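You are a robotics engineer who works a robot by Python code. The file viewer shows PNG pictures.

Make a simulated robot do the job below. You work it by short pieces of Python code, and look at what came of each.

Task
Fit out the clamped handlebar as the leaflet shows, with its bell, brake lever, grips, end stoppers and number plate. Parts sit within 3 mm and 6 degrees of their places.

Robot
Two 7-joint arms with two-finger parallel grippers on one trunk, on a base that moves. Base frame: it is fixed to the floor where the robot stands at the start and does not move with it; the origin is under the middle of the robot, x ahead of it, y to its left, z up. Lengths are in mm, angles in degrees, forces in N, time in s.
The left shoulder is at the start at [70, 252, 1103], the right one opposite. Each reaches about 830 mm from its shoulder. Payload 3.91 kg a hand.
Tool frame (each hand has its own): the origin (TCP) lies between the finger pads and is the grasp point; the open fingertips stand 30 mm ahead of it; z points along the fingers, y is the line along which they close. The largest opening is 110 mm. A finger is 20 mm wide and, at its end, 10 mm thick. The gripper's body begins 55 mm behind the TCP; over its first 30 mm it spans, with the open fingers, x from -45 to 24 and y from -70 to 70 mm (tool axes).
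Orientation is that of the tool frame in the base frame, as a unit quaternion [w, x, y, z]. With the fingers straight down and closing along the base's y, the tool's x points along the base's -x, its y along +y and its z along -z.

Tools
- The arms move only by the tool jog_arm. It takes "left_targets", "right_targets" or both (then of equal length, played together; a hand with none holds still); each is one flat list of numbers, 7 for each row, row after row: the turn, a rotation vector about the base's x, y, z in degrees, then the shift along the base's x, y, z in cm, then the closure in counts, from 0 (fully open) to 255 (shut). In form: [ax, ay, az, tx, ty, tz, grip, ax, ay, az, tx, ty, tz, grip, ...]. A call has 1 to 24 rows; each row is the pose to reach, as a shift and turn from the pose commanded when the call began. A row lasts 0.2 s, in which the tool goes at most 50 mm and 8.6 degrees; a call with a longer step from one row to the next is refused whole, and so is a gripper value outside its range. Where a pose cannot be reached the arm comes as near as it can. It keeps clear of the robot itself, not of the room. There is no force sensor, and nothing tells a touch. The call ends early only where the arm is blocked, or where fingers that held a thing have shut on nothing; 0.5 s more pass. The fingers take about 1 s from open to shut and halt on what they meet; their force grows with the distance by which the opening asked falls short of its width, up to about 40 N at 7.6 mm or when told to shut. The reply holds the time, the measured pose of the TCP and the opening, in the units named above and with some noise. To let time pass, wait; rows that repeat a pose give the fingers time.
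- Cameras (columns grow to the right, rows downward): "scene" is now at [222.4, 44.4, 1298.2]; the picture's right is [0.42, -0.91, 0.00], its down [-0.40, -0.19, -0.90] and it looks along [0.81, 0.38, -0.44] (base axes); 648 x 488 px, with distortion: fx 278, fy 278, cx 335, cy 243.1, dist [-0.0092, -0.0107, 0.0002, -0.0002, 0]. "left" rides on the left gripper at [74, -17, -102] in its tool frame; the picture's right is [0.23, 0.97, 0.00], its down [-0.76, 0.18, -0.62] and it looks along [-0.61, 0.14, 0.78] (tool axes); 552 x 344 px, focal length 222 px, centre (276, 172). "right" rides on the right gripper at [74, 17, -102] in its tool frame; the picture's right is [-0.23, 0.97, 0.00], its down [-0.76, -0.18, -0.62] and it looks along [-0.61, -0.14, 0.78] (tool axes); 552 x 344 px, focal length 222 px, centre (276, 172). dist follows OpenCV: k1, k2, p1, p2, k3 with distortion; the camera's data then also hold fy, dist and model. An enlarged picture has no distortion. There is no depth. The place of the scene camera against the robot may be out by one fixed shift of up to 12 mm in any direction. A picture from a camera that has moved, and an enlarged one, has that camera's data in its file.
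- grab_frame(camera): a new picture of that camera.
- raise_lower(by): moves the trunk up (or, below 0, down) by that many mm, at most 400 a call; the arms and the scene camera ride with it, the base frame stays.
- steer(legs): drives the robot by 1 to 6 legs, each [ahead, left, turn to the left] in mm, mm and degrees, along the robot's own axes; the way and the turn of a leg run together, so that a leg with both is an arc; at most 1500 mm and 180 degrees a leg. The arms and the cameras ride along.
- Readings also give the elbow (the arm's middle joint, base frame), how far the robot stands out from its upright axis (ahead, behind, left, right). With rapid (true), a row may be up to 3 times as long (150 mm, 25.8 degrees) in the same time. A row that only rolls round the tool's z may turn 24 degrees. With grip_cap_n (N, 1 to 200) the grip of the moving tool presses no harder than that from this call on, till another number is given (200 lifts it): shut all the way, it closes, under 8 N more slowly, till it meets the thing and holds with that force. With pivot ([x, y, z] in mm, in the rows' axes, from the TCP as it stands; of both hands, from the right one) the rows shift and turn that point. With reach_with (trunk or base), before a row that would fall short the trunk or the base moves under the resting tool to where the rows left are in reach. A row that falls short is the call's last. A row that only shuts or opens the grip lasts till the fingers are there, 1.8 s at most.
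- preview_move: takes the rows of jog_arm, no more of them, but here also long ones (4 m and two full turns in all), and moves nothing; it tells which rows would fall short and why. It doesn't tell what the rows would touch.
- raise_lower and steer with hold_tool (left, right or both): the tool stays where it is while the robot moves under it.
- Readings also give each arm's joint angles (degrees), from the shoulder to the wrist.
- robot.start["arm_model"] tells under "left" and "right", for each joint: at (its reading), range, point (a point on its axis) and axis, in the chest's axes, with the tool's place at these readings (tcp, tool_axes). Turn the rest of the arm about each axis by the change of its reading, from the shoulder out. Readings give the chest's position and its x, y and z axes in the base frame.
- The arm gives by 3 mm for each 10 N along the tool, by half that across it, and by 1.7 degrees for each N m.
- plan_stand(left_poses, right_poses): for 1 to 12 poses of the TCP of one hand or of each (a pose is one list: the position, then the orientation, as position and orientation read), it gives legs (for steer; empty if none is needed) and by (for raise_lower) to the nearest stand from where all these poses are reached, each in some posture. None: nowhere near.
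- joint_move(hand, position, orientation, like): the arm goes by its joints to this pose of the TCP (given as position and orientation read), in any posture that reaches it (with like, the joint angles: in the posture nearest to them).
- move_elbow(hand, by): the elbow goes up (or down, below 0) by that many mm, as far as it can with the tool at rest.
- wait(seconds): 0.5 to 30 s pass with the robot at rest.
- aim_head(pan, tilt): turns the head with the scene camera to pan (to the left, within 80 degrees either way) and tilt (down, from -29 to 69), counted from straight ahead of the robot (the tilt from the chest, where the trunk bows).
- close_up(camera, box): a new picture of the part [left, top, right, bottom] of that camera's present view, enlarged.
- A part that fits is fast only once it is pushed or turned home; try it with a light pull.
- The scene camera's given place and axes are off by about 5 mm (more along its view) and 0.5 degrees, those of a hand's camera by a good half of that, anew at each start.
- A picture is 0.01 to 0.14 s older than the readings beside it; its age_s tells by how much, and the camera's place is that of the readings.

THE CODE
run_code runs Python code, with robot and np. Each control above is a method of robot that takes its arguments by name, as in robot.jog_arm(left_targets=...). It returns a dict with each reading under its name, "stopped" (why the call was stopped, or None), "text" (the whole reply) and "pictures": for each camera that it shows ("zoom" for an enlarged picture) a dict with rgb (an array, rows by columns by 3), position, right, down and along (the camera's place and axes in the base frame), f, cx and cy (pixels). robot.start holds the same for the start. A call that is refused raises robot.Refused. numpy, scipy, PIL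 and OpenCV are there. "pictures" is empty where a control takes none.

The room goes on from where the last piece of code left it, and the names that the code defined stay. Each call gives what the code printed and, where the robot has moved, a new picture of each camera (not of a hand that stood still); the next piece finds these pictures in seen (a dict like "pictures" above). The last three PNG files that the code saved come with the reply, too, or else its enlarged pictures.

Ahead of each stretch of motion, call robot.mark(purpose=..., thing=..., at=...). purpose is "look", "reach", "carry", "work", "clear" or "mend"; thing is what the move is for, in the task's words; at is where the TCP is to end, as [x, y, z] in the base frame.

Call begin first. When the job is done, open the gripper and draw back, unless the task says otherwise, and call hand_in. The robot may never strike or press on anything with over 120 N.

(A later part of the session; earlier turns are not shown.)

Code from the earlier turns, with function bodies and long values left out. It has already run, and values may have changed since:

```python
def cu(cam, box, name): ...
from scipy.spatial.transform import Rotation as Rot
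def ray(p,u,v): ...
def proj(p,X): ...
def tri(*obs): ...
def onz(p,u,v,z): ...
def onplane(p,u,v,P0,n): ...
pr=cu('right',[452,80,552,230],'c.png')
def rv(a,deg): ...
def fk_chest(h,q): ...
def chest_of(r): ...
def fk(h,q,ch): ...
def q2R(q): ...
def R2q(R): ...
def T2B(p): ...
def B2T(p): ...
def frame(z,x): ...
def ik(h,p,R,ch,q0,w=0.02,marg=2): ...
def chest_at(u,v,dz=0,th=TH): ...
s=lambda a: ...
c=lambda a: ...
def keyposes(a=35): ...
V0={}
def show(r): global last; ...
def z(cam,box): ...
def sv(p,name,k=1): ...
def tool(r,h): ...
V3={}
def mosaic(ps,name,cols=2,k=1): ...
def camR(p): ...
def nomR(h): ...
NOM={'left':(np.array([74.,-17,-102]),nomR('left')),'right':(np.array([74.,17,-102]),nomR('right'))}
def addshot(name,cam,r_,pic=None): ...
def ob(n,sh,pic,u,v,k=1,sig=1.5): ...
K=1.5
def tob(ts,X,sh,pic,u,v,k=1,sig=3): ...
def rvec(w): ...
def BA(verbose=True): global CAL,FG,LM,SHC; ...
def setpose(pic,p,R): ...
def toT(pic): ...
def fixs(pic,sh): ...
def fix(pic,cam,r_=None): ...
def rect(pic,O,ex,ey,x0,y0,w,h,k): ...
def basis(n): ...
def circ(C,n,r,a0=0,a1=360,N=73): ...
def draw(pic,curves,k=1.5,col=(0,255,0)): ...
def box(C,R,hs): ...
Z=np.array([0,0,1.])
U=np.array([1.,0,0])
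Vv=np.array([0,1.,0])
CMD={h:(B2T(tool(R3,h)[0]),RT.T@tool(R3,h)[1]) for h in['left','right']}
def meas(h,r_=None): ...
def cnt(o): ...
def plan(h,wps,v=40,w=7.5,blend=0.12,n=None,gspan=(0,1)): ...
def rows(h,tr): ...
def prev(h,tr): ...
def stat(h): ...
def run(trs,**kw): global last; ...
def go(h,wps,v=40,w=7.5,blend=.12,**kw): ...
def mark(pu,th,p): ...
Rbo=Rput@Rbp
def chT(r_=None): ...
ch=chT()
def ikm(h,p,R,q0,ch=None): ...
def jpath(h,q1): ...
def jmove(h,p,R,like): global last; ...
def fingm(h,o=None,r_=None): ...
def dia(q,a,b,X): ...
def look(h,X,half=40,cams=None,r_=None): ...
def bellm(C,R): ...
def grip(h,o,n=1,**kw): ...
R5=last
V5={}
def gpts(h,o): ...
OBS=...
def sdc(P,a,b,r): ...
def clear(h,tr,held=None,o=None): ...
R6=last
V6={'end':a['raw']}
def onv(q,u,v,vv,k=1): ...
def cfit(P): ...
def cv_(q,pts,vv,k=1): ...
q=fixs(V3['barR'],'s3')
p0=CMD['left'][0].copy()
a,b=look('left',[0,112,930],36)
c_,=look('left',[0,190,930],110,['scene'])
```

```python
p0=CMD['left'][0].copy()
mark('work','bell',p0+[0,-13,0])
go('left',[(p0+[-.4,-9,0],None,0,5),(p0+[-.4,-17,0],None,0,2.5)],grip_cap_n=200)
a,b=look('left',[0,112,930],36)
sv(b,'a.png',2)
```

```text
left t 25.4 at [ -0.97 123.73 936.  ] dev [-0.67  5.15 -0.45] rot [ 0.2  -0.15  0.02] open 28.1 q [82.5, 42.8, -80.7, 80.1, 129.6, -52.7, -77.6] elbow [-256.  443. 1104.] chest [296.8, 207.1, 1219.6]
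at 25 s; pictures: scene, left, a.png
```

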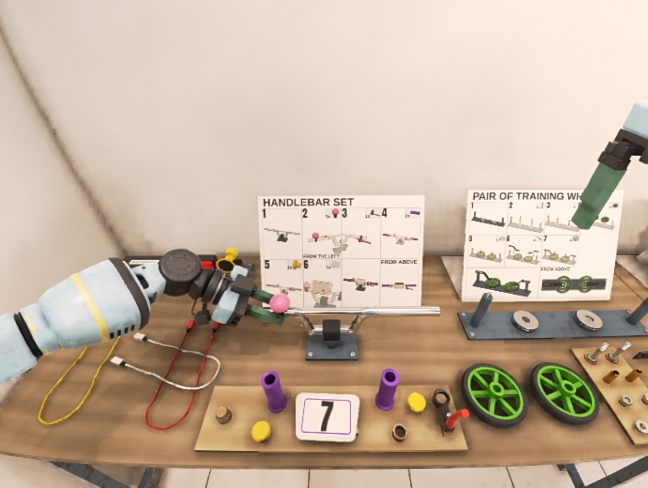

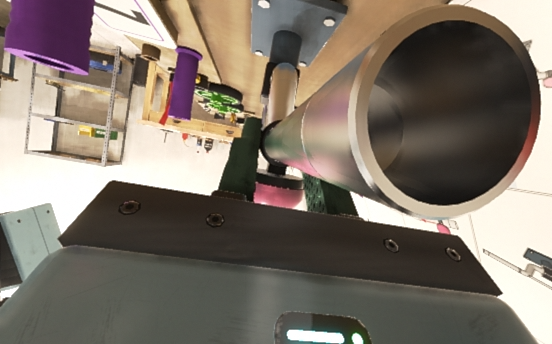

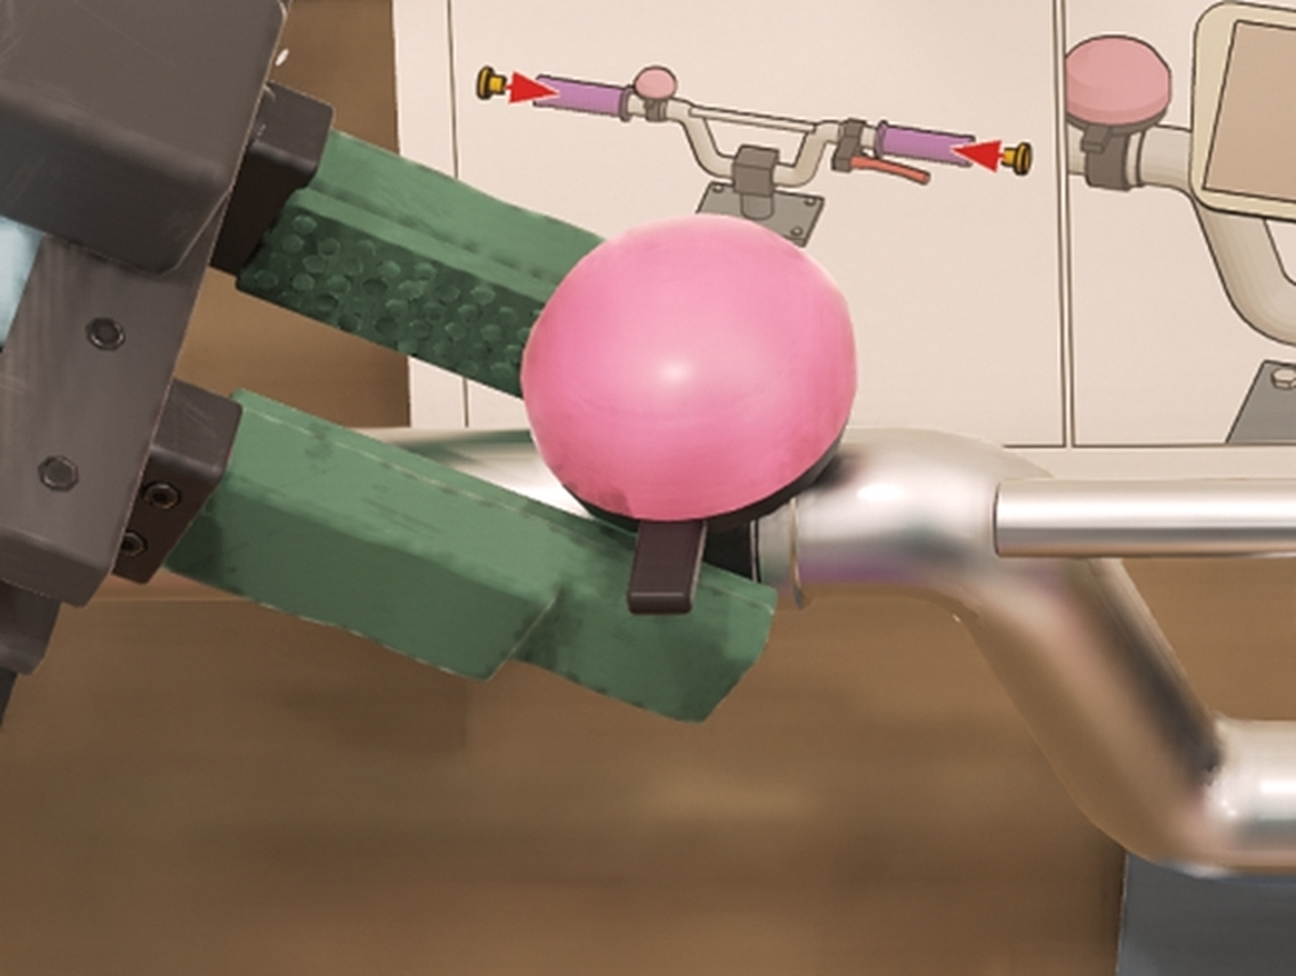

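```python
b0=b
p0=CMD['left'][0].copy()
go('left',[([p0[0],125.7,p0[2]],None,0,3)])
a,b=look('left',[0,112,930],36)
mosaic([b0['rgb'][200:380,280:480],b['rgb'][200:380,280:480]],'a.png',k=3.5)
```

```text
left t 26.3 at [ -0.97 123.73 936.  ] dev [-0.67 -1.97 -0.45] rot [ 0.1  -0.11 -0.08] open 28.1 q [82.3, 43.1, -80.4, 80.2, 129.6, -52.8, -77.7] elbow [-256.  446. 1104.] chest [298.9, 205.8, 1219.0]
at 26 s; pictures: scene, a.png
```

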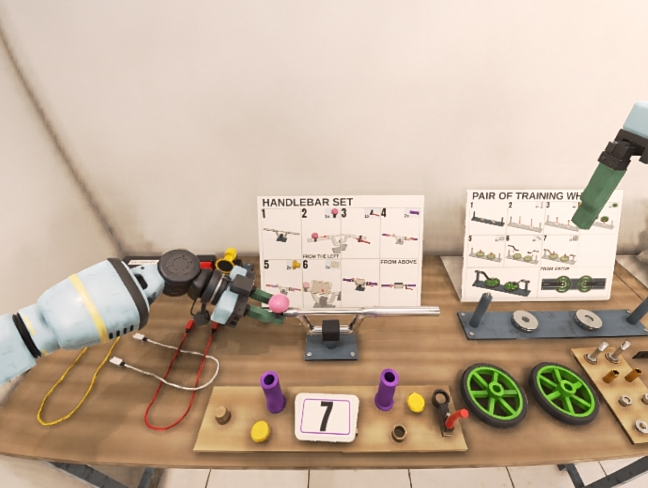

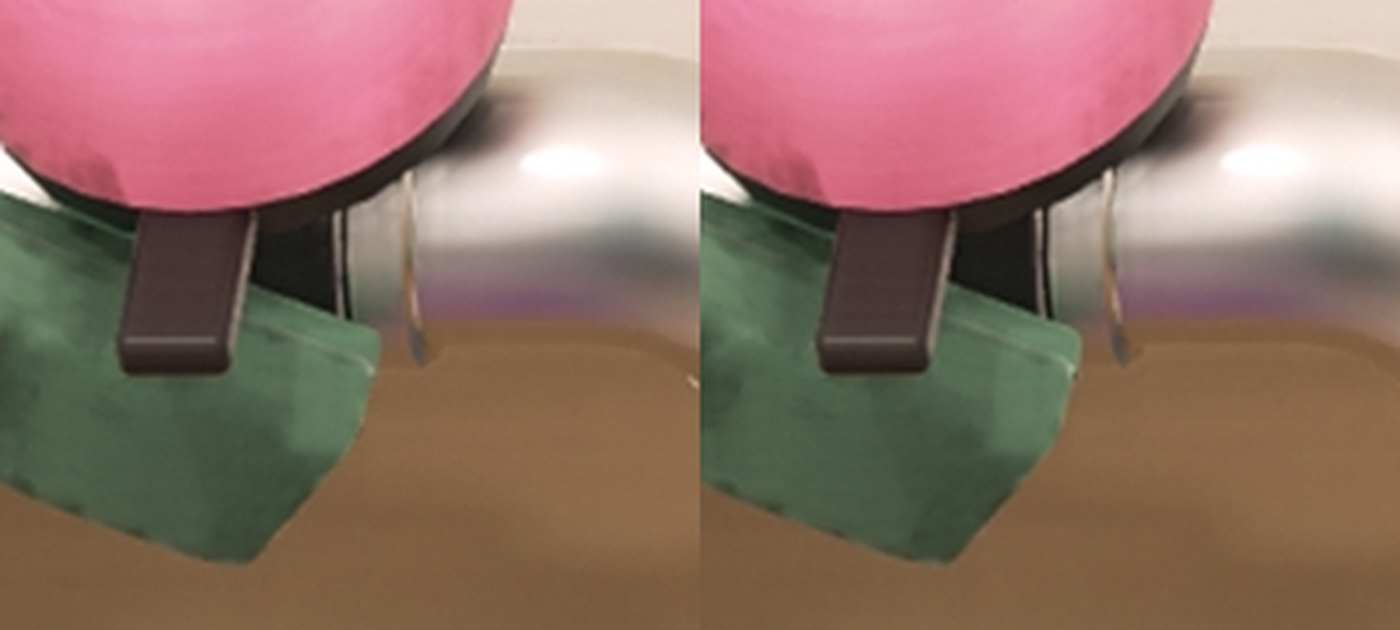

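```python
p,R=meas('left')
c_,=look('left',p+R@[0,0,-120],130,['scene'])
m=box(p+R@[-34,0,-78],R,np.array([11,20,20]))+box(p+R@[0,0,-76],R,np.array([24,57,21]))+[circ(p+R@[0,0,-125],R[:,2],38),circ(p+R@[0,0,-190],c_['position']-p-R@[0,0,-190],50)]
sv(draw(c_,m,2),'a.png')
def leverm(C,R): # R cols: u, v, outward
    C=np.array(C,float)
    m=[circ(C+8.5*R[:,2],R[:,2],15.3),circ(C-8.5*R[:,2],R[:,2],15.3)]+box(C+R@[-35,0,0],R,np.array([20,7.5,8.5]))
    for u_,z_ in [(-47,9),(-45,30),(-52,65),(-60,92)]: m.append(circ(C+R@[u_,0,z_],R[:,2],6.3))
    return m
Cl=np.array([-135.4,-215.2,824.5]);m=leverm(Cl,np.eye(3))
mosaic([draw(fixs(V0['lever'],'s0'),m,1),draw(fixs(V3['lever2'],'s3'),m,1),draw(fixs(pr,'r0'),m,3)[100:588,1008:1656]],'b.png')
```

```text
at 26 s; pictures: a.png, b.png
```

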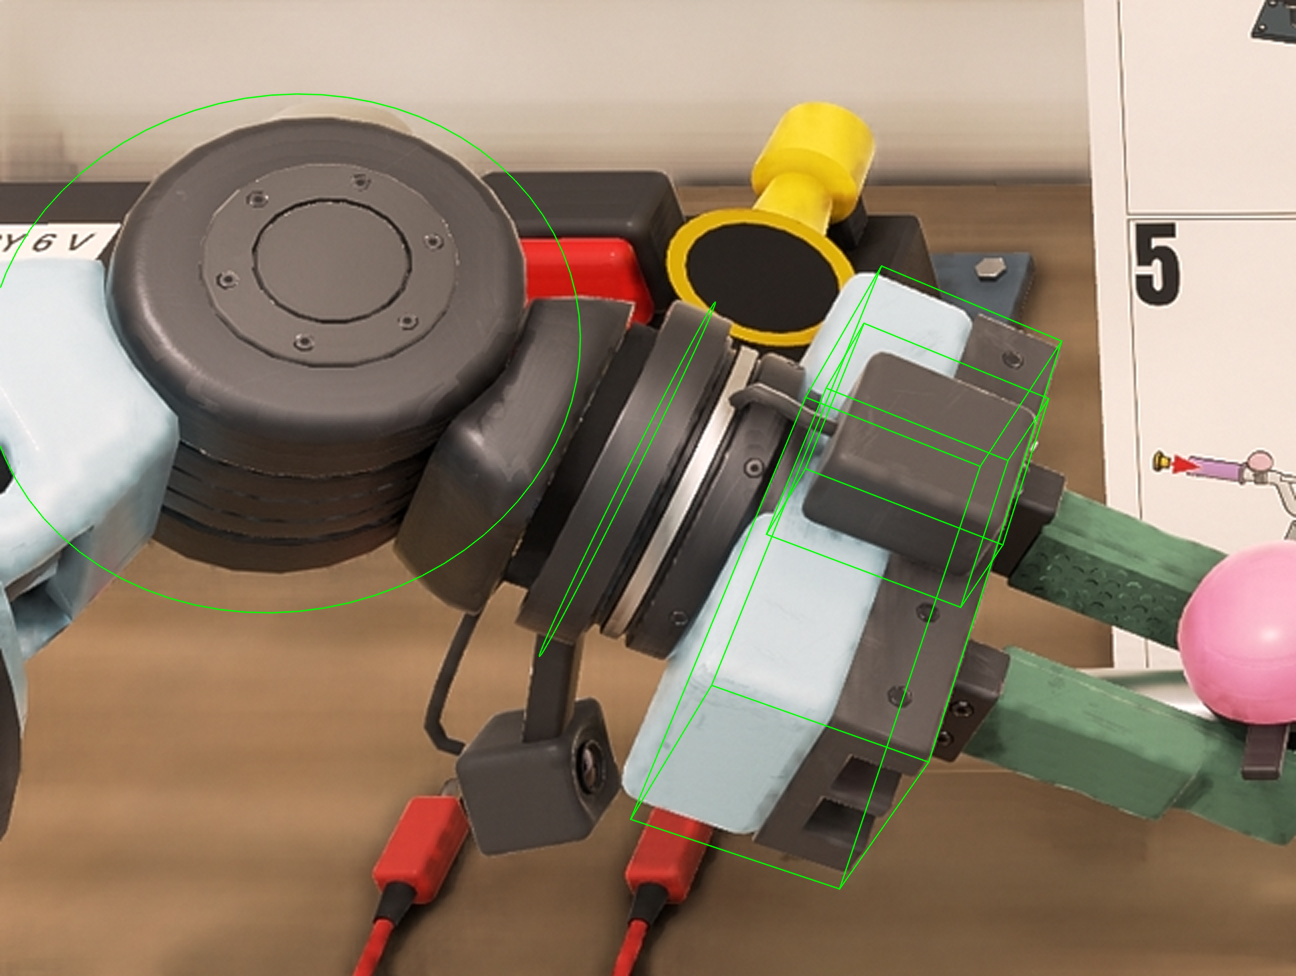

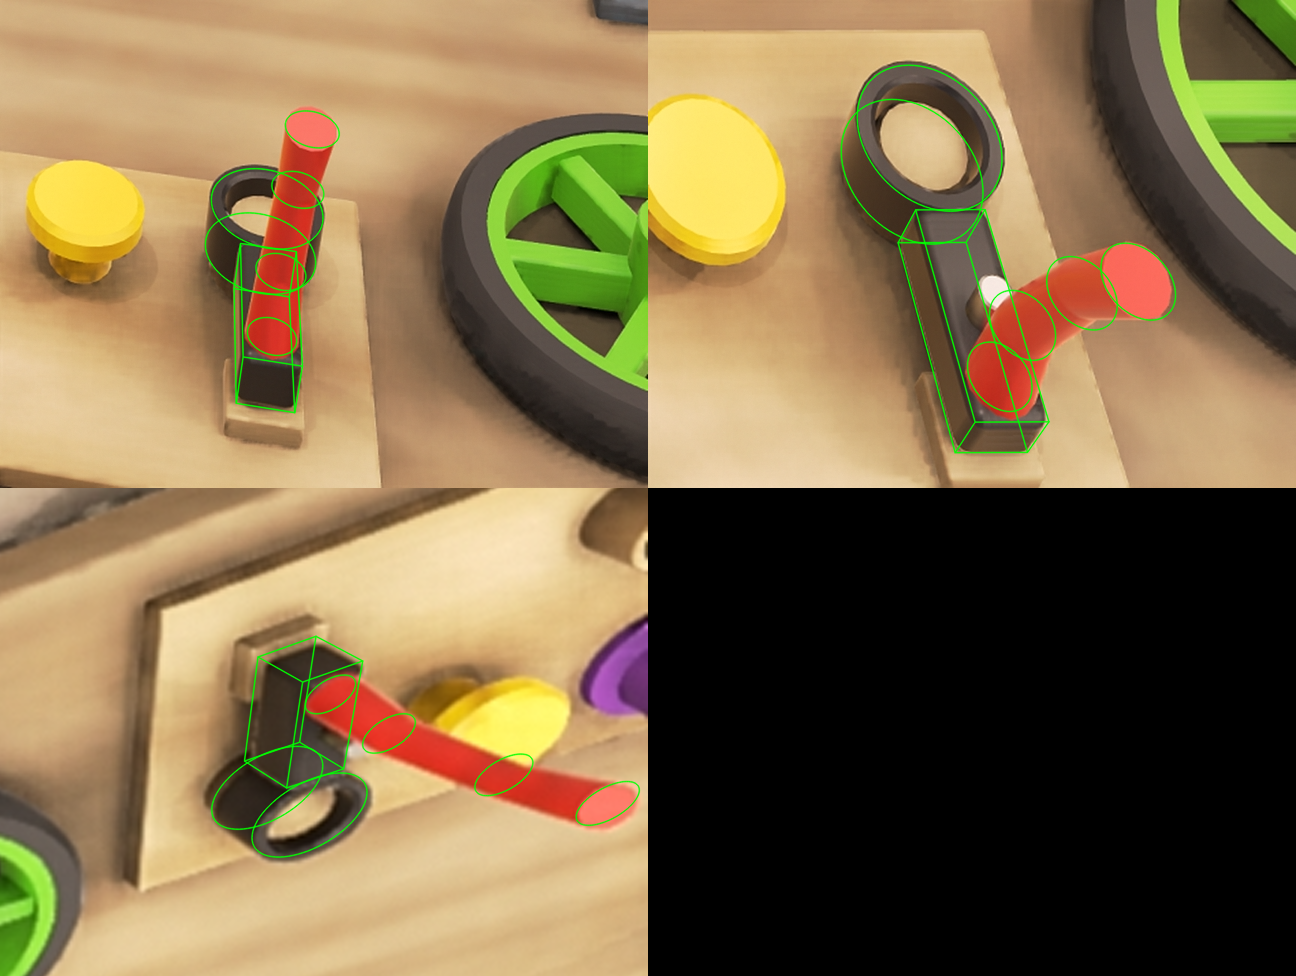

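```python
def gpts(h,o):
    P=[]
    def bx(x0,x1,y0,y1,z0,z1,st=6):
        ax=[np.linspace(a,b,max(2,int(abs(b-a)/st)+1)) for a,b in[(x0,x1),(y0,y1),(z0,z1)]]
        g=np.stack(np.meshgrid(*ax),-1).reshape(-1,3);k=np.zeros(len(g),bool)
        for i in range(3): k|=(g[:,i]==ax[i][0])|(g[:,i]==ax[i][-1])
        P.append(g[k])
    for sg in(1,-1): bx(-10,10,sg*o/2,sg*(o/2+10),7,30,3);bx(-10,10,sg*o/2,sg*(o/2+15),-55,7,3)
    bx(-24,24,-57,57,-97,-55);bx(-45,-24,-17,17,-93,-55,4)
    for zz in range(-100,-160,-8): P.append(circ([0,0,zz],Z,38,N=37))
    d=np.random.RandomState(0).randn(300,3);P.append(np.array([0,0,-190])+48*d/np.linalg.norm(d,axis=1)[:,None])
    n=NOM[h];g=np.stack(np.meshgrid([-15,0,15],[-15,0,15],[-26,-12,3]),-1).reshape(-1,3);P.append(n[0]+g@n[1].T)
    return np.concatenate(P)
OBS['bar']=([-.7,-227.5,924.8],[-.7,227.3,924.8],11);OBS['gR']=([-129.8,-107,806],[-129.8,-107,905.7],16.2);OBS['gL']=([-133.9,107.6,806],[-133.9,107.6,905.8],16.2)
OBS['stR']=([-142.3,-164.8,806],[-142.3,-164.8,834.5],16.5);OBS['stL']=([-190.2,124.7,806],[-190.2,124.7,835],16.5);OBS['bell']=([-.7,103,945],[-.7,103,972],21.5)
bl=[Cl+[u_,0,z_] for u_,z_ in [(-47,9),(-45,30),(-52,65),(-60,92)]]
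def ev(a_,yaw,ref,g,o):
    R=rv(Z,-yaw)@frame([s(a_),0,-c(a_)],[0,0,1]);p=Cl+ref-R@g;P=p+gpts('right',o)@R.T
    Rp=np.array([[1,0,0],[0,0,-1],[0,1,0.]]);Pc=p+gpts('right',o-9)@R.T;Q=(Pc-Cl)@Rp.T+[-.7,-105.3,924.8]
    return np.array([min(sdc(Pc,bl[i],bl[i+1],6.3).min() for i in range(3)),sdc(P,*OBS['stR']).min(),sdc(Q,*OBS['gR']).min(),P[:,2].min()-807.5])
for a_ in [58,60,63]:
    for yaw in [0,3,5]: print('A',a_,yaw,ev(a_,yaw,np.zeros(3),np.array([-2,0,23.]),39))
for a_ in [44,47,50]: print('B',a_,ev(a_,0,np.array([-26,0,0.]),np.array([0,0,27.]),24))
```

```text
A 58 0 [-1.51  0.4   8.09  6.51]
A 58 3 [-1.5  -0.32 11.02  6.51]
A 58 5 [-1.5  -1.1  14.13  6.51]
A 60 0 [-1.93  0.48  4.43  6.57]
A 60 3 [-2.9  -0.27  9.03  6.57]
A 60 5 [-2.61 -1.05 12.74  6.57]
A 63 0 [1.17 0.66 2.1  6.69]
A 63 3 [ 0.62 -0.57  8.16  6.69]
A 63 5 [ 0.88 -0.97 12.    6.69]
B 44 [ 1.2  13.55 13.41  7.9 ]
B 47 [ 1.2  13.64  8.73  7.64]
B 50 [ 1.2  13.74  4.4   7.41]
at 26 s; pictures: none, as the robot has not moved
```

```python
p0=CMD['left'][0].copy();p0[1]=123.7
mark('clear','bell',p0-Rbo[:,2]*70)
run({'left':[(p0,Rbo,48)]})
Rdn=frame([0,0,-1],[-1,0,0])
Rm=Rot.from_rotvec(0.5*Rot.from_matrix(Rdn@Rbo.T).as_rotvec()).as_matrix()@Rbo
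trL=plan('left',[(p0-Rbo[:,2]*55,Rbo,48,22),([-70,165,1000],Rm,54),([-133.9,107.6,965],Rdn,56)],w=8)
OB_=OBS.pop('bell');clear('left',trL);OBS['bell']=OB_;clear('left',trL[3:]);prev('left',trL)
aL=46;Rlp=frame([s(aL),0,-c(aL)],[0,0,1]);pL=Cl+[-26,0,0]-Rlp@[0,0,27.];gL=Rlp.T@(Cl-pL);print(pL,gL)
RpR=np.array([[1,0,0],[0,0,-1],[0,1,0.]]);Rlo=RpR@Rlp
for q in [np.array([20,30,-20,110,0,-40,-160.]),np.array([20,30,-20,110,170,40,10.]),np.array([20,50,-20,110,-150,40,10.])]:
  for n,p,R in [('pre',pL+[-40,0,70],Rlp),('pick',pL,Rlp),('on',np.array([0,-255,924])-Rlo@gL,Rlo),('home',np.array([0,-105,924])-Rlo@gL,Rlo)]:
    q,e=ikm('right',p,R,q);print(n,np.round(q),round(e,2),np.round(fk('right',q,ch)[2][3]))
V3['post']=z('scene',[450,280,530,340]);V3['Rpost']=z('right',[245,85,337,142])
mosaic([V3['post'],V3['Rpost']],'a.png')
```

```text
left t 27.1 at [ -0.7  123.97 936.4 ] dev [-0.4   0.27 -0.05] rot [ 0.2  -0.15  0.02] open 48.4 q [82.3, 43.0, -80.3, 80.1, 129.5, -52.9, -77.6] elbow [-256.  446. 1104.] chest [298.6, 206.1, 1219.1]
17 rows {'bar': (11.7, 5), 'gL': (31.5, 17)}
14 rows {'bar': (9.8, 1), 'gL': (31.5, 14), 'bell': (4.4, 1)}
every row is in reach
[-180.82 -215.2   843.26] [18.06  0.   45.7 ]
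pre [  38.   51.  -70.  144.   -9.  -90. -103.] 29.83 [-412. -506. 1000.]
pick [  34.   51.  -67.  134.  -11.  -79. -103.] 0.04 [-426. -504.  993.]
on [ 32.  60. -46. 101.  22.  21. -60.] 0.0 [-437. -541. 1038.]
home [ 31.  38. -43. 107.  13.   1. -67.] 0.0 [-419. -455.  951.]
pre [ -4.  12. -21. 144. 164.  77.  23.] 29.97 [-599. -324.  899.]
pick [  2.  27. -30. 134. 164.  71.  42.] 7.32 [-559. -402.  913.]
on [ 19.  47. -21. 101. 151. -22. 162.] 0.04 [-472. -502.  980.]
home [ 31.  38. -43. 107. 149.  -1. 157.] 0.04 [-421. -453.  950.]
pre [ 114.   23. -147.  144. -164.   91.  142.] 35.6 [-189. -379. 1226.]
pick [ 110.   22. -147.  134. -164.   84.  140.] 37.69 [-188. -377. 1202.]
on [  70.   66.  -96.  101. -116.  -35.   90.] 0.01 [-378. -557. 1111.]
home [ 54.  48. -76. 107. -85. -21.  46.] 0.0 [-353. -495. 1023.]
at 27 s; pictures: scene, left, a.png
```

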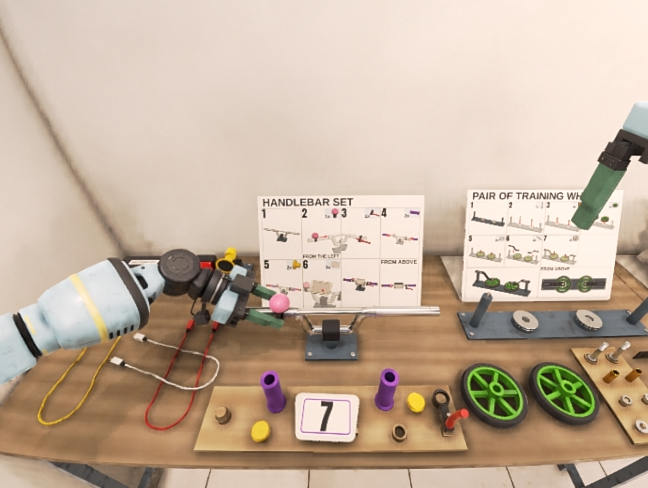

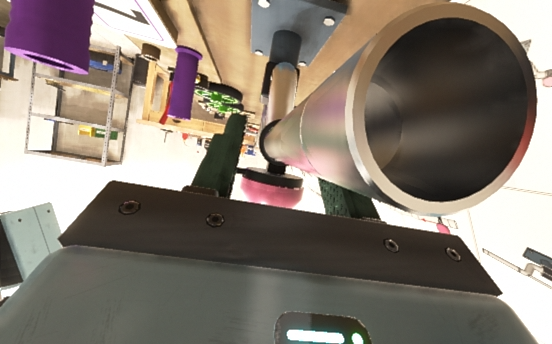

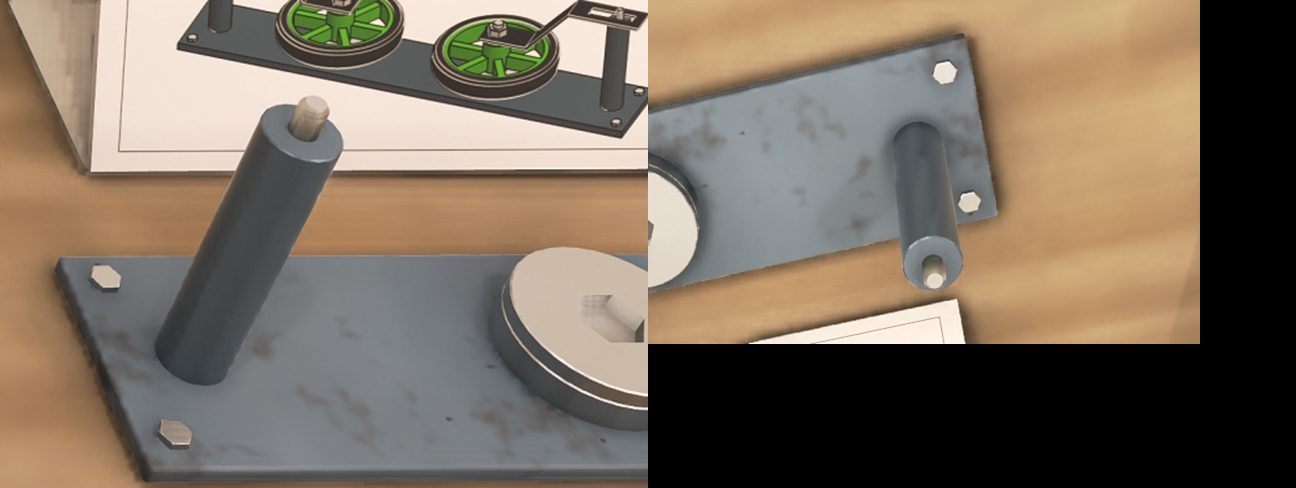

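```python
print('post',tri((fixs(V3['post'],'s3'),302,134),(fixs(V3['Rpost'],'r1'),933-648,263)),tri((fixs(V3['post'],'s3'),316,104),(fixs(V3['Rpost'],'r1'),935-648,280)))
aG=35
Rg1=frame([s(aG),0,-c(aG)],[-1,0,0]);Rg2=frame([s(aG),0,-c(aG)],[1,0,0])
RpL=RpR.T
for h,Rp,G,qs in [('left',RpL,np.array([-133.9,107.6,870]),last['left_joint angles']),('right',RpR,np.array([-129.8,-107,870]),[31,38,-43,107,13,1,-67.])]:
  sg=1 if h=='left' else -1
  for Rg in [Rg1,Rg2]:
    q=np.array([60,35,-60,110,20,-80,70.]) if Rg is Rg1 else np.array([60,35,-60,110,20,-80,-110.])
    for n,p,R in [('pre',G+[0,0,80],Rg),('pick',G,Rg),('mid',np.array([-90,sg*230,930]),rv(U,-sg*45)@Rg),('on',np.array([0,sg*305,924]),Rp@Rg),('home',np.array([0,sg*195,924]),Rp@Rg)]:
        q,e=ikm(h,p,R,q);print(h,n,np.round(q),round(e,2),np.round(fk(h,q,ch)[2][3]))
Rpre=frame([s(38),0,-c(38)],[0,0,1]);ppre=np.array([-145,-215.2,940])
qR,e=ikm('right',ppre,Rpre,np.array([45,51,-70,140,-9,-90,-103.]));print(qR,e);o=jpath('right',qR)
```

```text
post (array([  49.8 , -358.18,  912.16]), [0.3, 0.3]) (array([  50.13, -358.24,  924.41]), [0.3, 0.3])
left pre [ 100.   36. -106.  134.   37.  -88.  105.] 0.04 [-214.  408. 1167.]
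left pick [ 80.  36. -99. 127.  22. -87.  97.] 0.02 [-247.  412. 1076.]
left mid [ 63.  74. -74. 123.  51. -20.  77.] 0.01 [-406.  551. 1135.]
left on [ 74.  63. -95.  79.  32.  48. 127.] 0.01 [-349.  521. 1112.]
left home [ 71.  56. -90.  90.  40.  33. 114.] 0.0 [-328.  498. 1087.]
left pre [ 101.   35. -107.  134.   37.  -88.  -74.] 0.04 [-213.  407. 1171.]
left pick [  81.   36. -101.  127.   22.  -87.  -82.] 0.02 [-244.  411. 1081.]
left mid [ 70.  74. -82. 123.  48. -19. -99.] 0.01 [-401.  552. 1144.]
left on [ 61.  62. -76.  79.  19.  46. -45.] 0.0 [-367.  520. 1087.]
left home [ 55.  54. -67.  90.  16.  28. -49.] 0.0 [-356.  493. 1048.]
right pre [ 102.   30. -107.  130.   39.  -88.  107.] 0.03 [-202. -405. 1174.]
right pick [  83.   31. -102.  123.   24.  -88.  100.] 0.01 [-233. -411. 1081.]
right mid [ 63.  69. -73. 124.  45. -25.  82.] 0.01 [-397. -566. 1118.]
right on [ 74.  60. -95.  81.  32.  45. 125.] 0.01 [-347. -540. 1107.]
right home [ 71.  53. -89.  90.  41.  30. 111.] 0.0 [-325. -513. 1078.]
right pre [ 103.   29. -108.  130.   40.  -87.  -72.] 0.03 [-201. -404. 1179.]
right pick [  84.   30. -103.  123.   24.  -87.  -79.] 0.01 [-230. -409. 1086.]
right mid [ 69.  70. -80. 124.  42. -23. -94.] 0.01 [-391. -567. 1128.]
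right on [ 61.  60. -75.  81.  18.  42. -46.] 0.0 [-366. -539. 1080.]
right home [ 56.  51. -67.  90.  15.  25. -49.] 0.0 [-353. -506. 1038.]
[ 84.06  54.46 -94.31 140.69  25.09 -85.19 -89.71] 0.08734552307317733
[-106. -360. 1246.] wrist [-106. -360. 1436.] elbow [-386. -490. 1432.]
[-137. -467. 1206.] wrist [-141. -446. 1395.] elbow [-437. -533. 1401.]
[-172. -532. 1143.] wrist [-172. -499. 1330.] elbow [-473. -566. 1353.]
[-195. -551. 1069.] wrist [-192. -512. 1255.] elbow [-489. -588. 1294.]
[-197. -527.  999.] wrist [-200. -485. 1185.] elbow [-483. -597. 1234.]
[-182. -470.  948.] wrist [-201. -427. 1132.] elbow [-456. -594. 1180.]
[-160. -390.  922.] wrist [-208. -351. 1102.] elbow [-413. -579. 1141.]
[-144. -301.  922.] wrist [-227. -276. 1091.] elbow [-359. -553. 1122.]
[-145. -215.  940.] wrist [-262. -215. 1090.] elbow [-303. -519. 1124.]
at 27 s; pictures: none, as the robot has not moved
```

```python
OBS['post']=([50,-358.2,800],[50,-358.2,925],11.5)
aG=30;Rg=frame([s(aG),0,-c(aG)],[-1,0,0]);gG=np.array([0,0,10.])
pGL=np.array([-133.9,107.6,864])-Rg@gG
Rm=Rot.from_rotvec(0.45*Rot.from_matrix(Rg@Rbo.T).as_rotvec()).as_matrix()@Rbo
p0=CMD['left'][0].copy()
trL=plan('left',[(p0-Rbo[:,2]*55,Rbo,48,22),([-65,165,995],Rm,52),(pGL+[0,0,95],Rg,54)],w=8)
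m=clear('left',trL);prev('left',trL)
if m>3:
    run({'left':trL})
    ppre=np.array([-125,-218,985.])
    qR,e=ikm('right',ppre,Rpre,np.array([70,51,-85,140,15,-88,-93.]));print(qR,e);o=jpath('right',qR)
    if o[:,0,2].min()>955 and e<1:
        mark('reach','brake lever',pL)
        jmove('right',ppre,Rpre,qR)
```

```text
16 rows {'bar': (12.2, 1), 'gL': (32.7, 16), 'bell': (5.4, 1)}
every row is in reach
left t 30.7 at [-138.86  105.68  968.1 ] dev [ 0.04 -1.92  0.44] rot [-0.15 -0.1   0.05] open 54.1 q [96.9, 37.1, -96.4, 134.2, 45.1, -91.3, 98.9] elbow [-218.  416. 1158.] chest [298.7, 206.1, 1218.8]
[ 97.02  54.85 -96.86 140.51  35.97 -83.75 -89.82] 0.08713237880429438
[-106. -360. 1246.] wrist [-106. -360. 1436.] elbow [-386. -490. 1432.]
[-139. -464. 1214.] wrist [-145. -447. 1403.] elbow [-442. -533. 1403.]
[-172. -525. 1157.] wrist [-179. -501. 1346.] elbow [-481. -566. 1354.]
[-190. -540. 1088.] wrist [-197. -514. 1276.] elbow [-496. -588. 1295.]
[-186. -513. 1025.] wrist [-199. -487. 1212.] elbow [-486. -597. 1236.]
[-165. -454.  981.] wrist [-194. -428. 1167.] elbow [-453. -594. 1187.]
[-141. -376.  963.] wrist [-195. -352. 1144.] elbow [-403. -579. 1157.]
[-125. -293.  967.] wrist [-210. -277. 1136.] elbow [-346. -554. 1151.]
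[-125. -218.  985.] wrist [-242. -218. 1135.] elbow [-290. -521. 1170.]
right t 35.6 at [-124.49 -218.8   986.1 ] dev [ 0.51 -0.8   1.1 ] rot [0.23 0.26 0.2 ] open 110.3 q [94.9, 55.1, -94.2, 140.2, 36.2, -84.2, -91.3] elbow [-295. -520. 1162.] chest [298.6, 206.1, 1218.9]
at 36 s; pictures: scene, right, left
```

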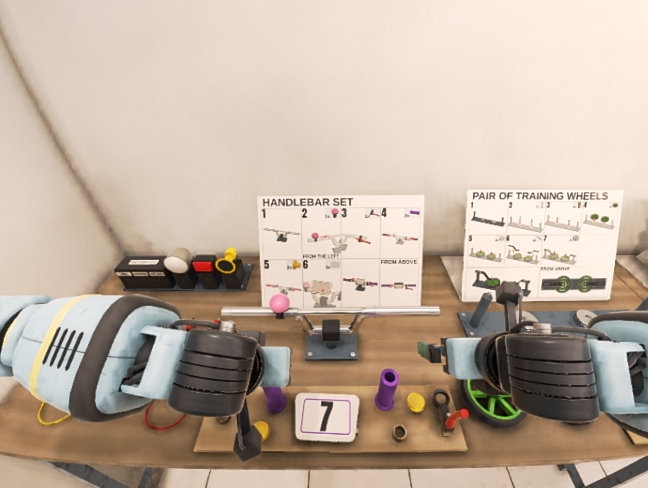

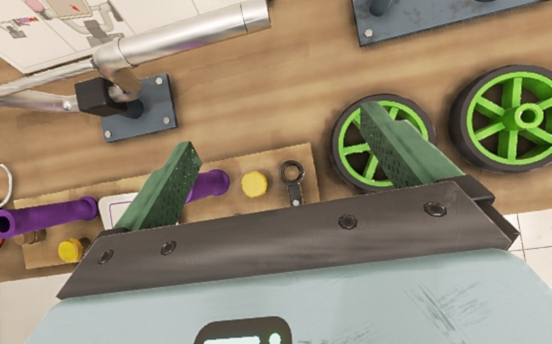

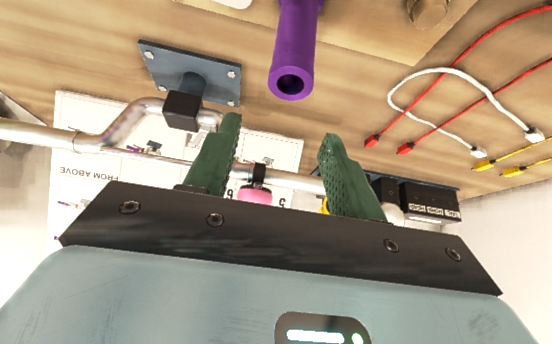

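```python
R7=last;V7={}
V7['lever']=z('right',[222,135,342,210]);V7['base']=z('right',[80,70,200,145]);V7['end']=z('right',[200,0,292,57]);V7['Lgrip']=z('left',[225,35,345,110])
V7['Lbase']=z('left',[128,35,248,110]);V7['Lbell']=z('left',[210,150,302,207])
mosaic([V7[k] for k in ['lever','base','end','Lgrip','Lbase','Lbell']],'a.png')
sv(draw(fix(V7['lever'],'right'),leverm(Cl,np.eye(3)),2),'b.png')
```

```text
at 36 s; pictures: a.png, b.png
```

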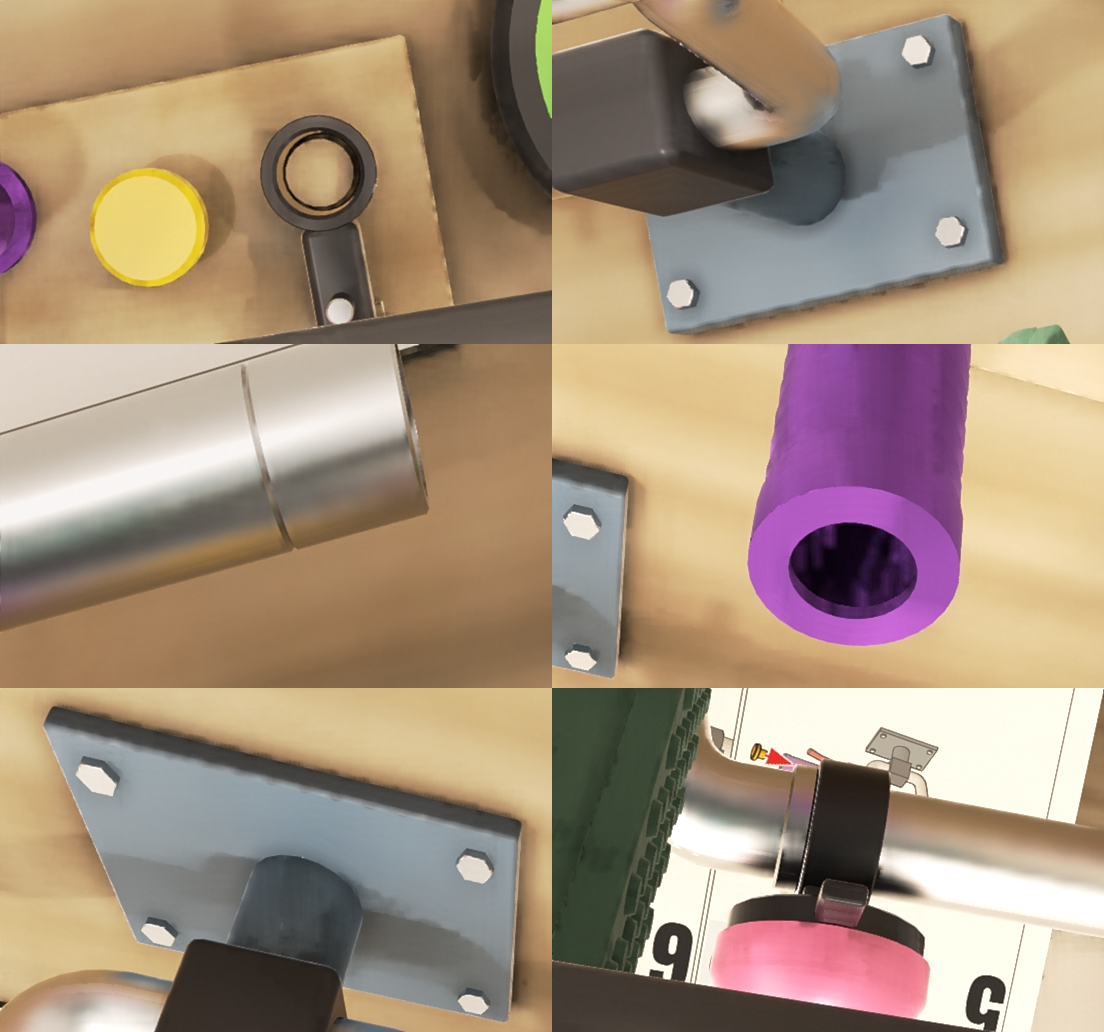

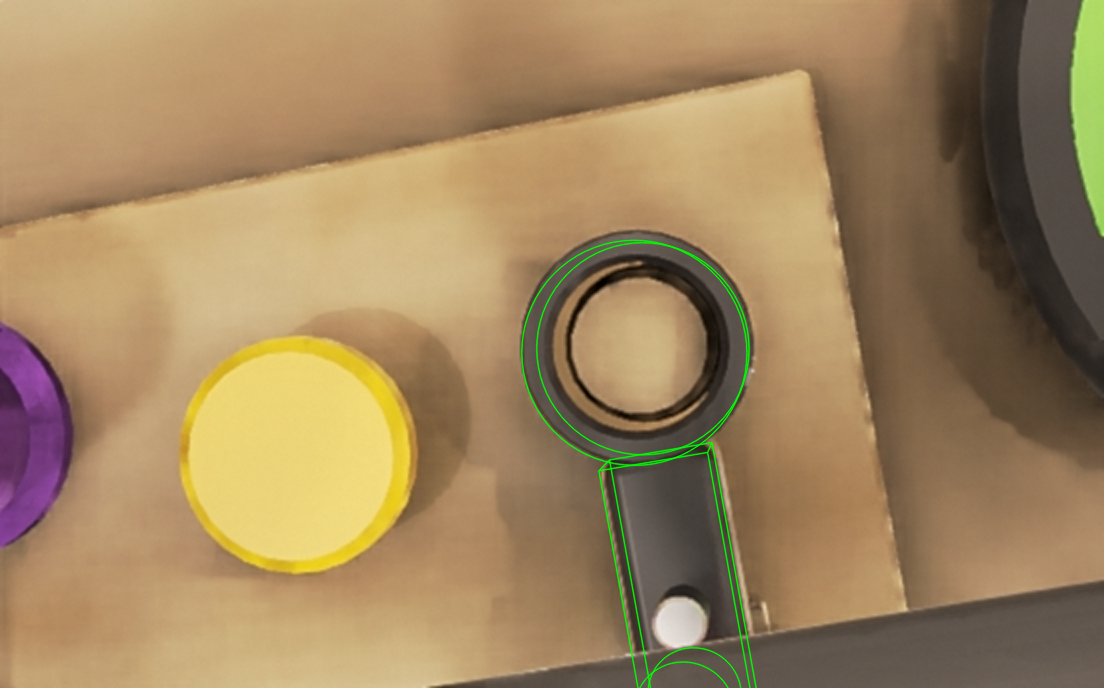

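```python
addshot('r7','right',R7);addshot('l7','left',R7)
ob('lring','r7',V7['lever'],636,346,2);ob('stR','r7',V7['lever'],291,456,2);ob('tBR','r7',V7['lever'],808,68,2,2)
ob('bBR','r7',V7['base'],916-552,50);ob('bFR','r7',V7['base'],949-552,232);ob('bFL','r7',V7['base'],680-552,294)
ob('eR','r7',V7['end'],411,424-344,1,5)
ob('gL','l7',V7['Lgrip'],853-552,572-344,1,3)
ob('bFR','l7',V7['Lbase'],95,780-688);ob('bFL','l7',V7['Lbase'],474,870-688);ob('bBR','l7',V7['Lbase'],157,935-688);ob('bBL','l7',V7['Lbase'],473,1004-688)
BA()
Cl=B2T(LM['lring'])-[0,0,8.5];pL=Cl+[-26.5,0,0]-Rlp@[0,0,27.];gL=Rlp.T@(Cl-pL)
bl=[Cl+[u_,0,z_] for u_,z_ in [(-47,9),(-45,30),(-52,65),(-60,93)]]
OBS.pop('blade',None)
for i in range(3): OBS['bl%d'%i]=(bl[i],bl[i+1],6.5)
trR=plan('right',[([-160,pL[1],905],Rpre,40,30),([-190,pL[1],864],Rlp,32,20),(pL,Rlp,27,10)],blend=.08)
clear('right',trR);prev('right',trR)
prev('right',trR+[(pL+[0,0,22],Rlp,0),(np.array([-110,-270,890]),rv(U,30)@Rlp,0),(np.array([0,-255,924])-Rlo@gL,Rlo,0),(np.array([0,-103,924])-Rlo@gL,Rlo,0)])
```

```text
{'scene': array([-0.31,  0.73, -4.4 ,  0.21, -0.4 ,  0.08]), 'left': array([-2.87, -3.03,  0.74,  0.02, -0.21,  0.03]), 'right': array([-2.71,  0.46,  1.99, -0.18,  0.24,  0.04]), 'shift': array([0.94, 0.24, 1.12])} [-0.33  0.74 -0.18] [ 0.6   0.44 -0.01] cost 31.394683978371695
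s0 [-0.24  0.04 -0.22  0.    0.02 -0.02]
s1 [ 0.29 -0.21  0.32  0.01 -0.02 -0.01]
s2 [-0.    0.09  0.31  0.01 -0.01  0.01]
s3 [-0.    0.15 -0.36  0.01  0.01  0.02]
l0 [ 0.2   0.07  0.15  0.02 -0.12  0.05]
r0 [ 0.01  0.02  0.05  0.02 -0.05  0.03]
l1 [-0.01  0.02 -0.16 -0.02  0.02 -0.04]
r1 [-0.13 -0.35  0.06 -0.06  0.05  0.01]
l4 [-0.15 -0.7   0.3  -0.19 -0.02  0.08]
l6 [ 0.19 -0.02 -0.12  0.06 -0.05  0.04]
l5 [ 0.27  0.1   0.08 -0.    0.    0.02]
r7 [-0.06  0.09 -0.1  -0.03  0.04 -0.04]
l7 [-0.34  0.77 -0.26  0.09  0.07  0.05]
7a [-138.14   17.44  828.23]
7b [-139.13   -5.66  828.42]
7c [-189.52   17.91  828.2 ]
bBL [ 28.96  48.21 811.12]
bBR [ 28.67 -50.11 811.3 ]
bFL [-29.27  48.22 811.06]
bFR [-29.38 -49.74 811.21]
bpeg [-159.72  204.4   834.59]
bring [-160.07  204.31  836.27]
bthumb [-137.12  172.54  829.74]
cL [ -6.33  65.17 931.34]
cR [ -6.2  -66.58 931.09]
eL [ -0.4  226.74 925.2 ]
eR [  -0.51 -227.86  925.27]
gL [-133.71  107.08  906.05]
gR [-129.3  -107.56  905.64]
lring [-134.9  -215.7   833.25]
ltip [-194.83 -215.48  916.62]
stL [-189.98  124.33  835.19]
stR [-141.47 -165.64  834.13]
tBL [-99.74 244.18 807.52]
tBR [-100.27 -245.32  808.12]
tFL [-214.23  243.69  808.06]
tFR [-213.71 -245.31  806.95]
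10 rows {'stR': (12.7, 10), 'wheel': (26.5, 10), 'bl0': (7.0, 10), 'bl1': (7.0, 10), 'bl2': (7.5, 10), 'table': (15.5, 10), 'tray': (9.0, 10)}
every row is in reach
every row is in reach
at 36 s; pictures: scene
```

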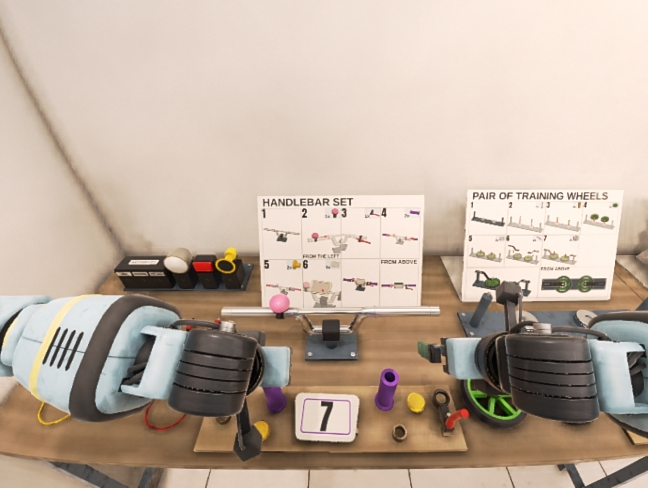

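```python
mark('reach','brake lever',pL)
run({'right':trR})
def leverm(C,R):
    C=np.array(C,float)
    m=[circ(C+8.5*R[:,2],R[:,2],15.7),circ(C-8.5*R[:,2],R[:,2],15.7)]+box(C+R@[-35,0,0],R,np.array([20,7.5,8.5]))
    for u_,z_ in [(-47,9),(-45,30),(-52,65),(-60,92)]: m.append(circ(C+R@[u_,0,z_],R[:,2],6.3))
    return m
a,b=look('right',Cl+[-10,0,0],50)
mosaic([draw(a,leverm(Cl,np.eye(3)),1.4),draw(b,leverm(Cl,np.eye(3))+fingm('right'),1)],'a.png')
```

```text
right t 38.0 at [-182.31 -215.57  843.9 ] dev [-1.49  0.13  0.39] rot [ 0.11 -0.02 -0.07] open 27.6 q [73.1, 51.4, -110.1, 134.4, -6.3, -82.4, -77.0] elbow [-321. -506. 1075.] chest [298.6, 206.1, 1218.9]
at 38 s; pictures: scene, right, a.png
```

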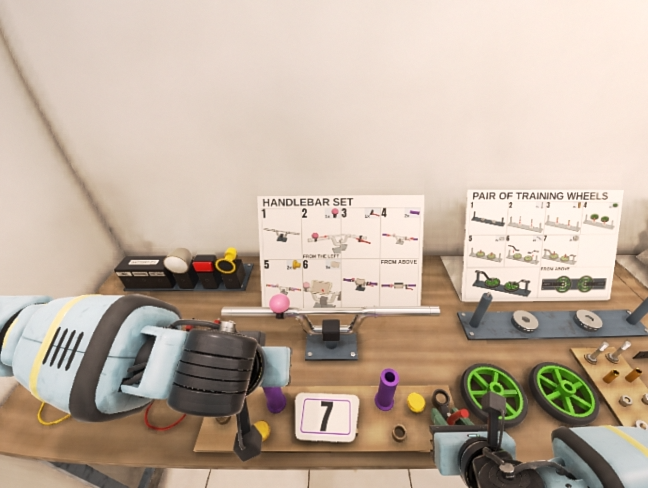

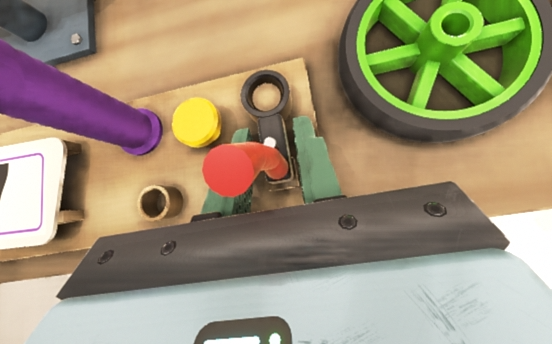

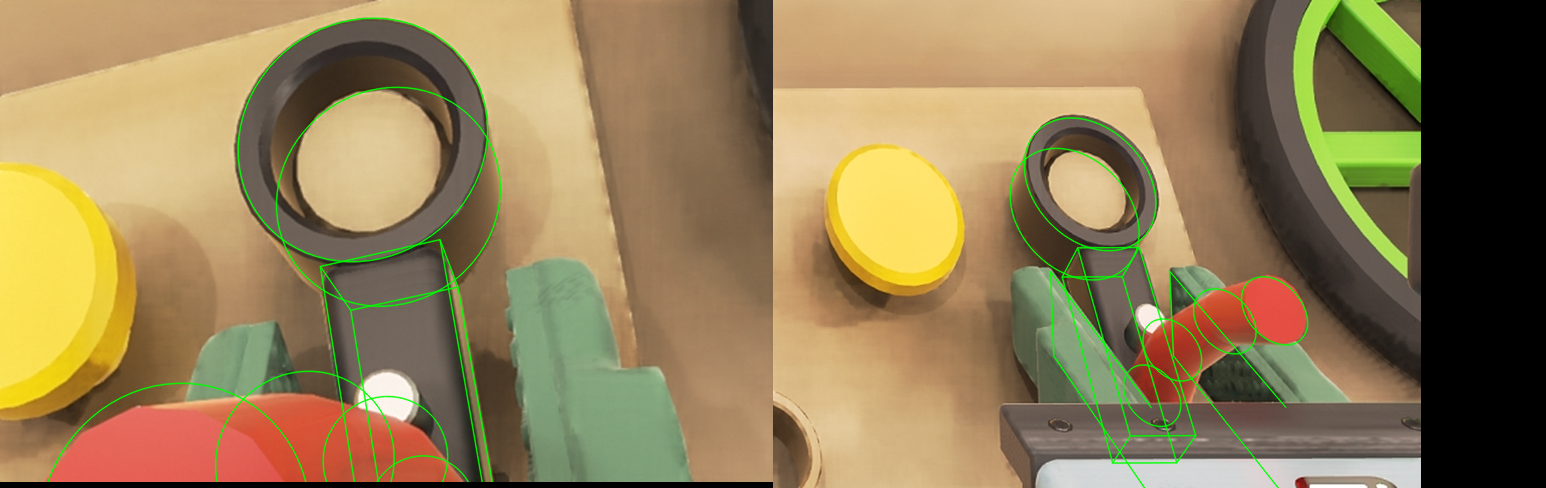

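```python
R8=last;V8={}
V8['plate']=z('right',[0,130,190,248]);V8['st']=z('right',[110,85,230,160]);V8['ring']=a['raw']
run({'right':[(CMD['right'][0]+[1,0,0],Rlp,0)]},grip_cap_n=200)
p,R=meas('right');gL=R.T@(Cl-p);print(gL)
if 11<last['right_opening']<17:
    mark('carry','brake lever',np.array([0,-105,925])-Rlo@gL)
    go('right',[(CMD['right'][0]+[0,0,22],None,0,10)])
p,R=meas('right');m=leverm(p+R@gL,R@Rlp.T)
a,b=look('right',p+R@gL+[-10,0,0],50)
mosaic([draw(a,m,1.4),draw(b,m,1)],'a.png');sv(V8['plate'],'b.png',2)
heldL=np.concatenate(leverm(gL,Rlp.T))
ponR=np.array([-.5,-248,925.2])-Rlo@gL
trR=plan('right',[([-165,-222,895],rv(U,5)@Rlp,0),([-95,-290,922],rv(U,55)@Rlp,0),(ponR+[0,-14,0],Rlo,0),(ponR,Rlo,0,12)],w=8)
for i in range(3): OBS.pop('bl%d'%i,None)
clear('right',trR,heldL,14)
```

```text
right t 38.7 at [-179.78 -214.01  844.  ] dev [0.04 1.69 0.49] rot [ 0.11 -0.02 -0.07] open 14.9 q [73.3, 51.4, -110.0, 134.4, -6.0, -82.3, -77.1] elbow [-321. -506. 1075.] chest [298.6, 206.1, 1218.9]
[17.32  1.67 45.66]
right t 40.0 at [-179.99 -214.89  865.8 ] dev [-0.17  0.82  0.29] rot [ 0.11 -0.02 -0.07] open 14.9 q [75.1, 52.6, -108.6, 137.7, -3.4, -84.0, -78.7] elbow [-321. -515. 1084.] chest [298.6, 206.1, 1218.9]
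15 rows {'bar': (22.2, 15), 'stR': (24.7, 1), 'wheel': (37.6, 1), 'tray': (35.1, 1), '*bar': (12.7, 15), '*stR': (23.1, 1), '*wheel': (30.2, 1), '*tray': (35.4, 1)}
at 40 s; pictures: scene, right, a.png, b.png
```

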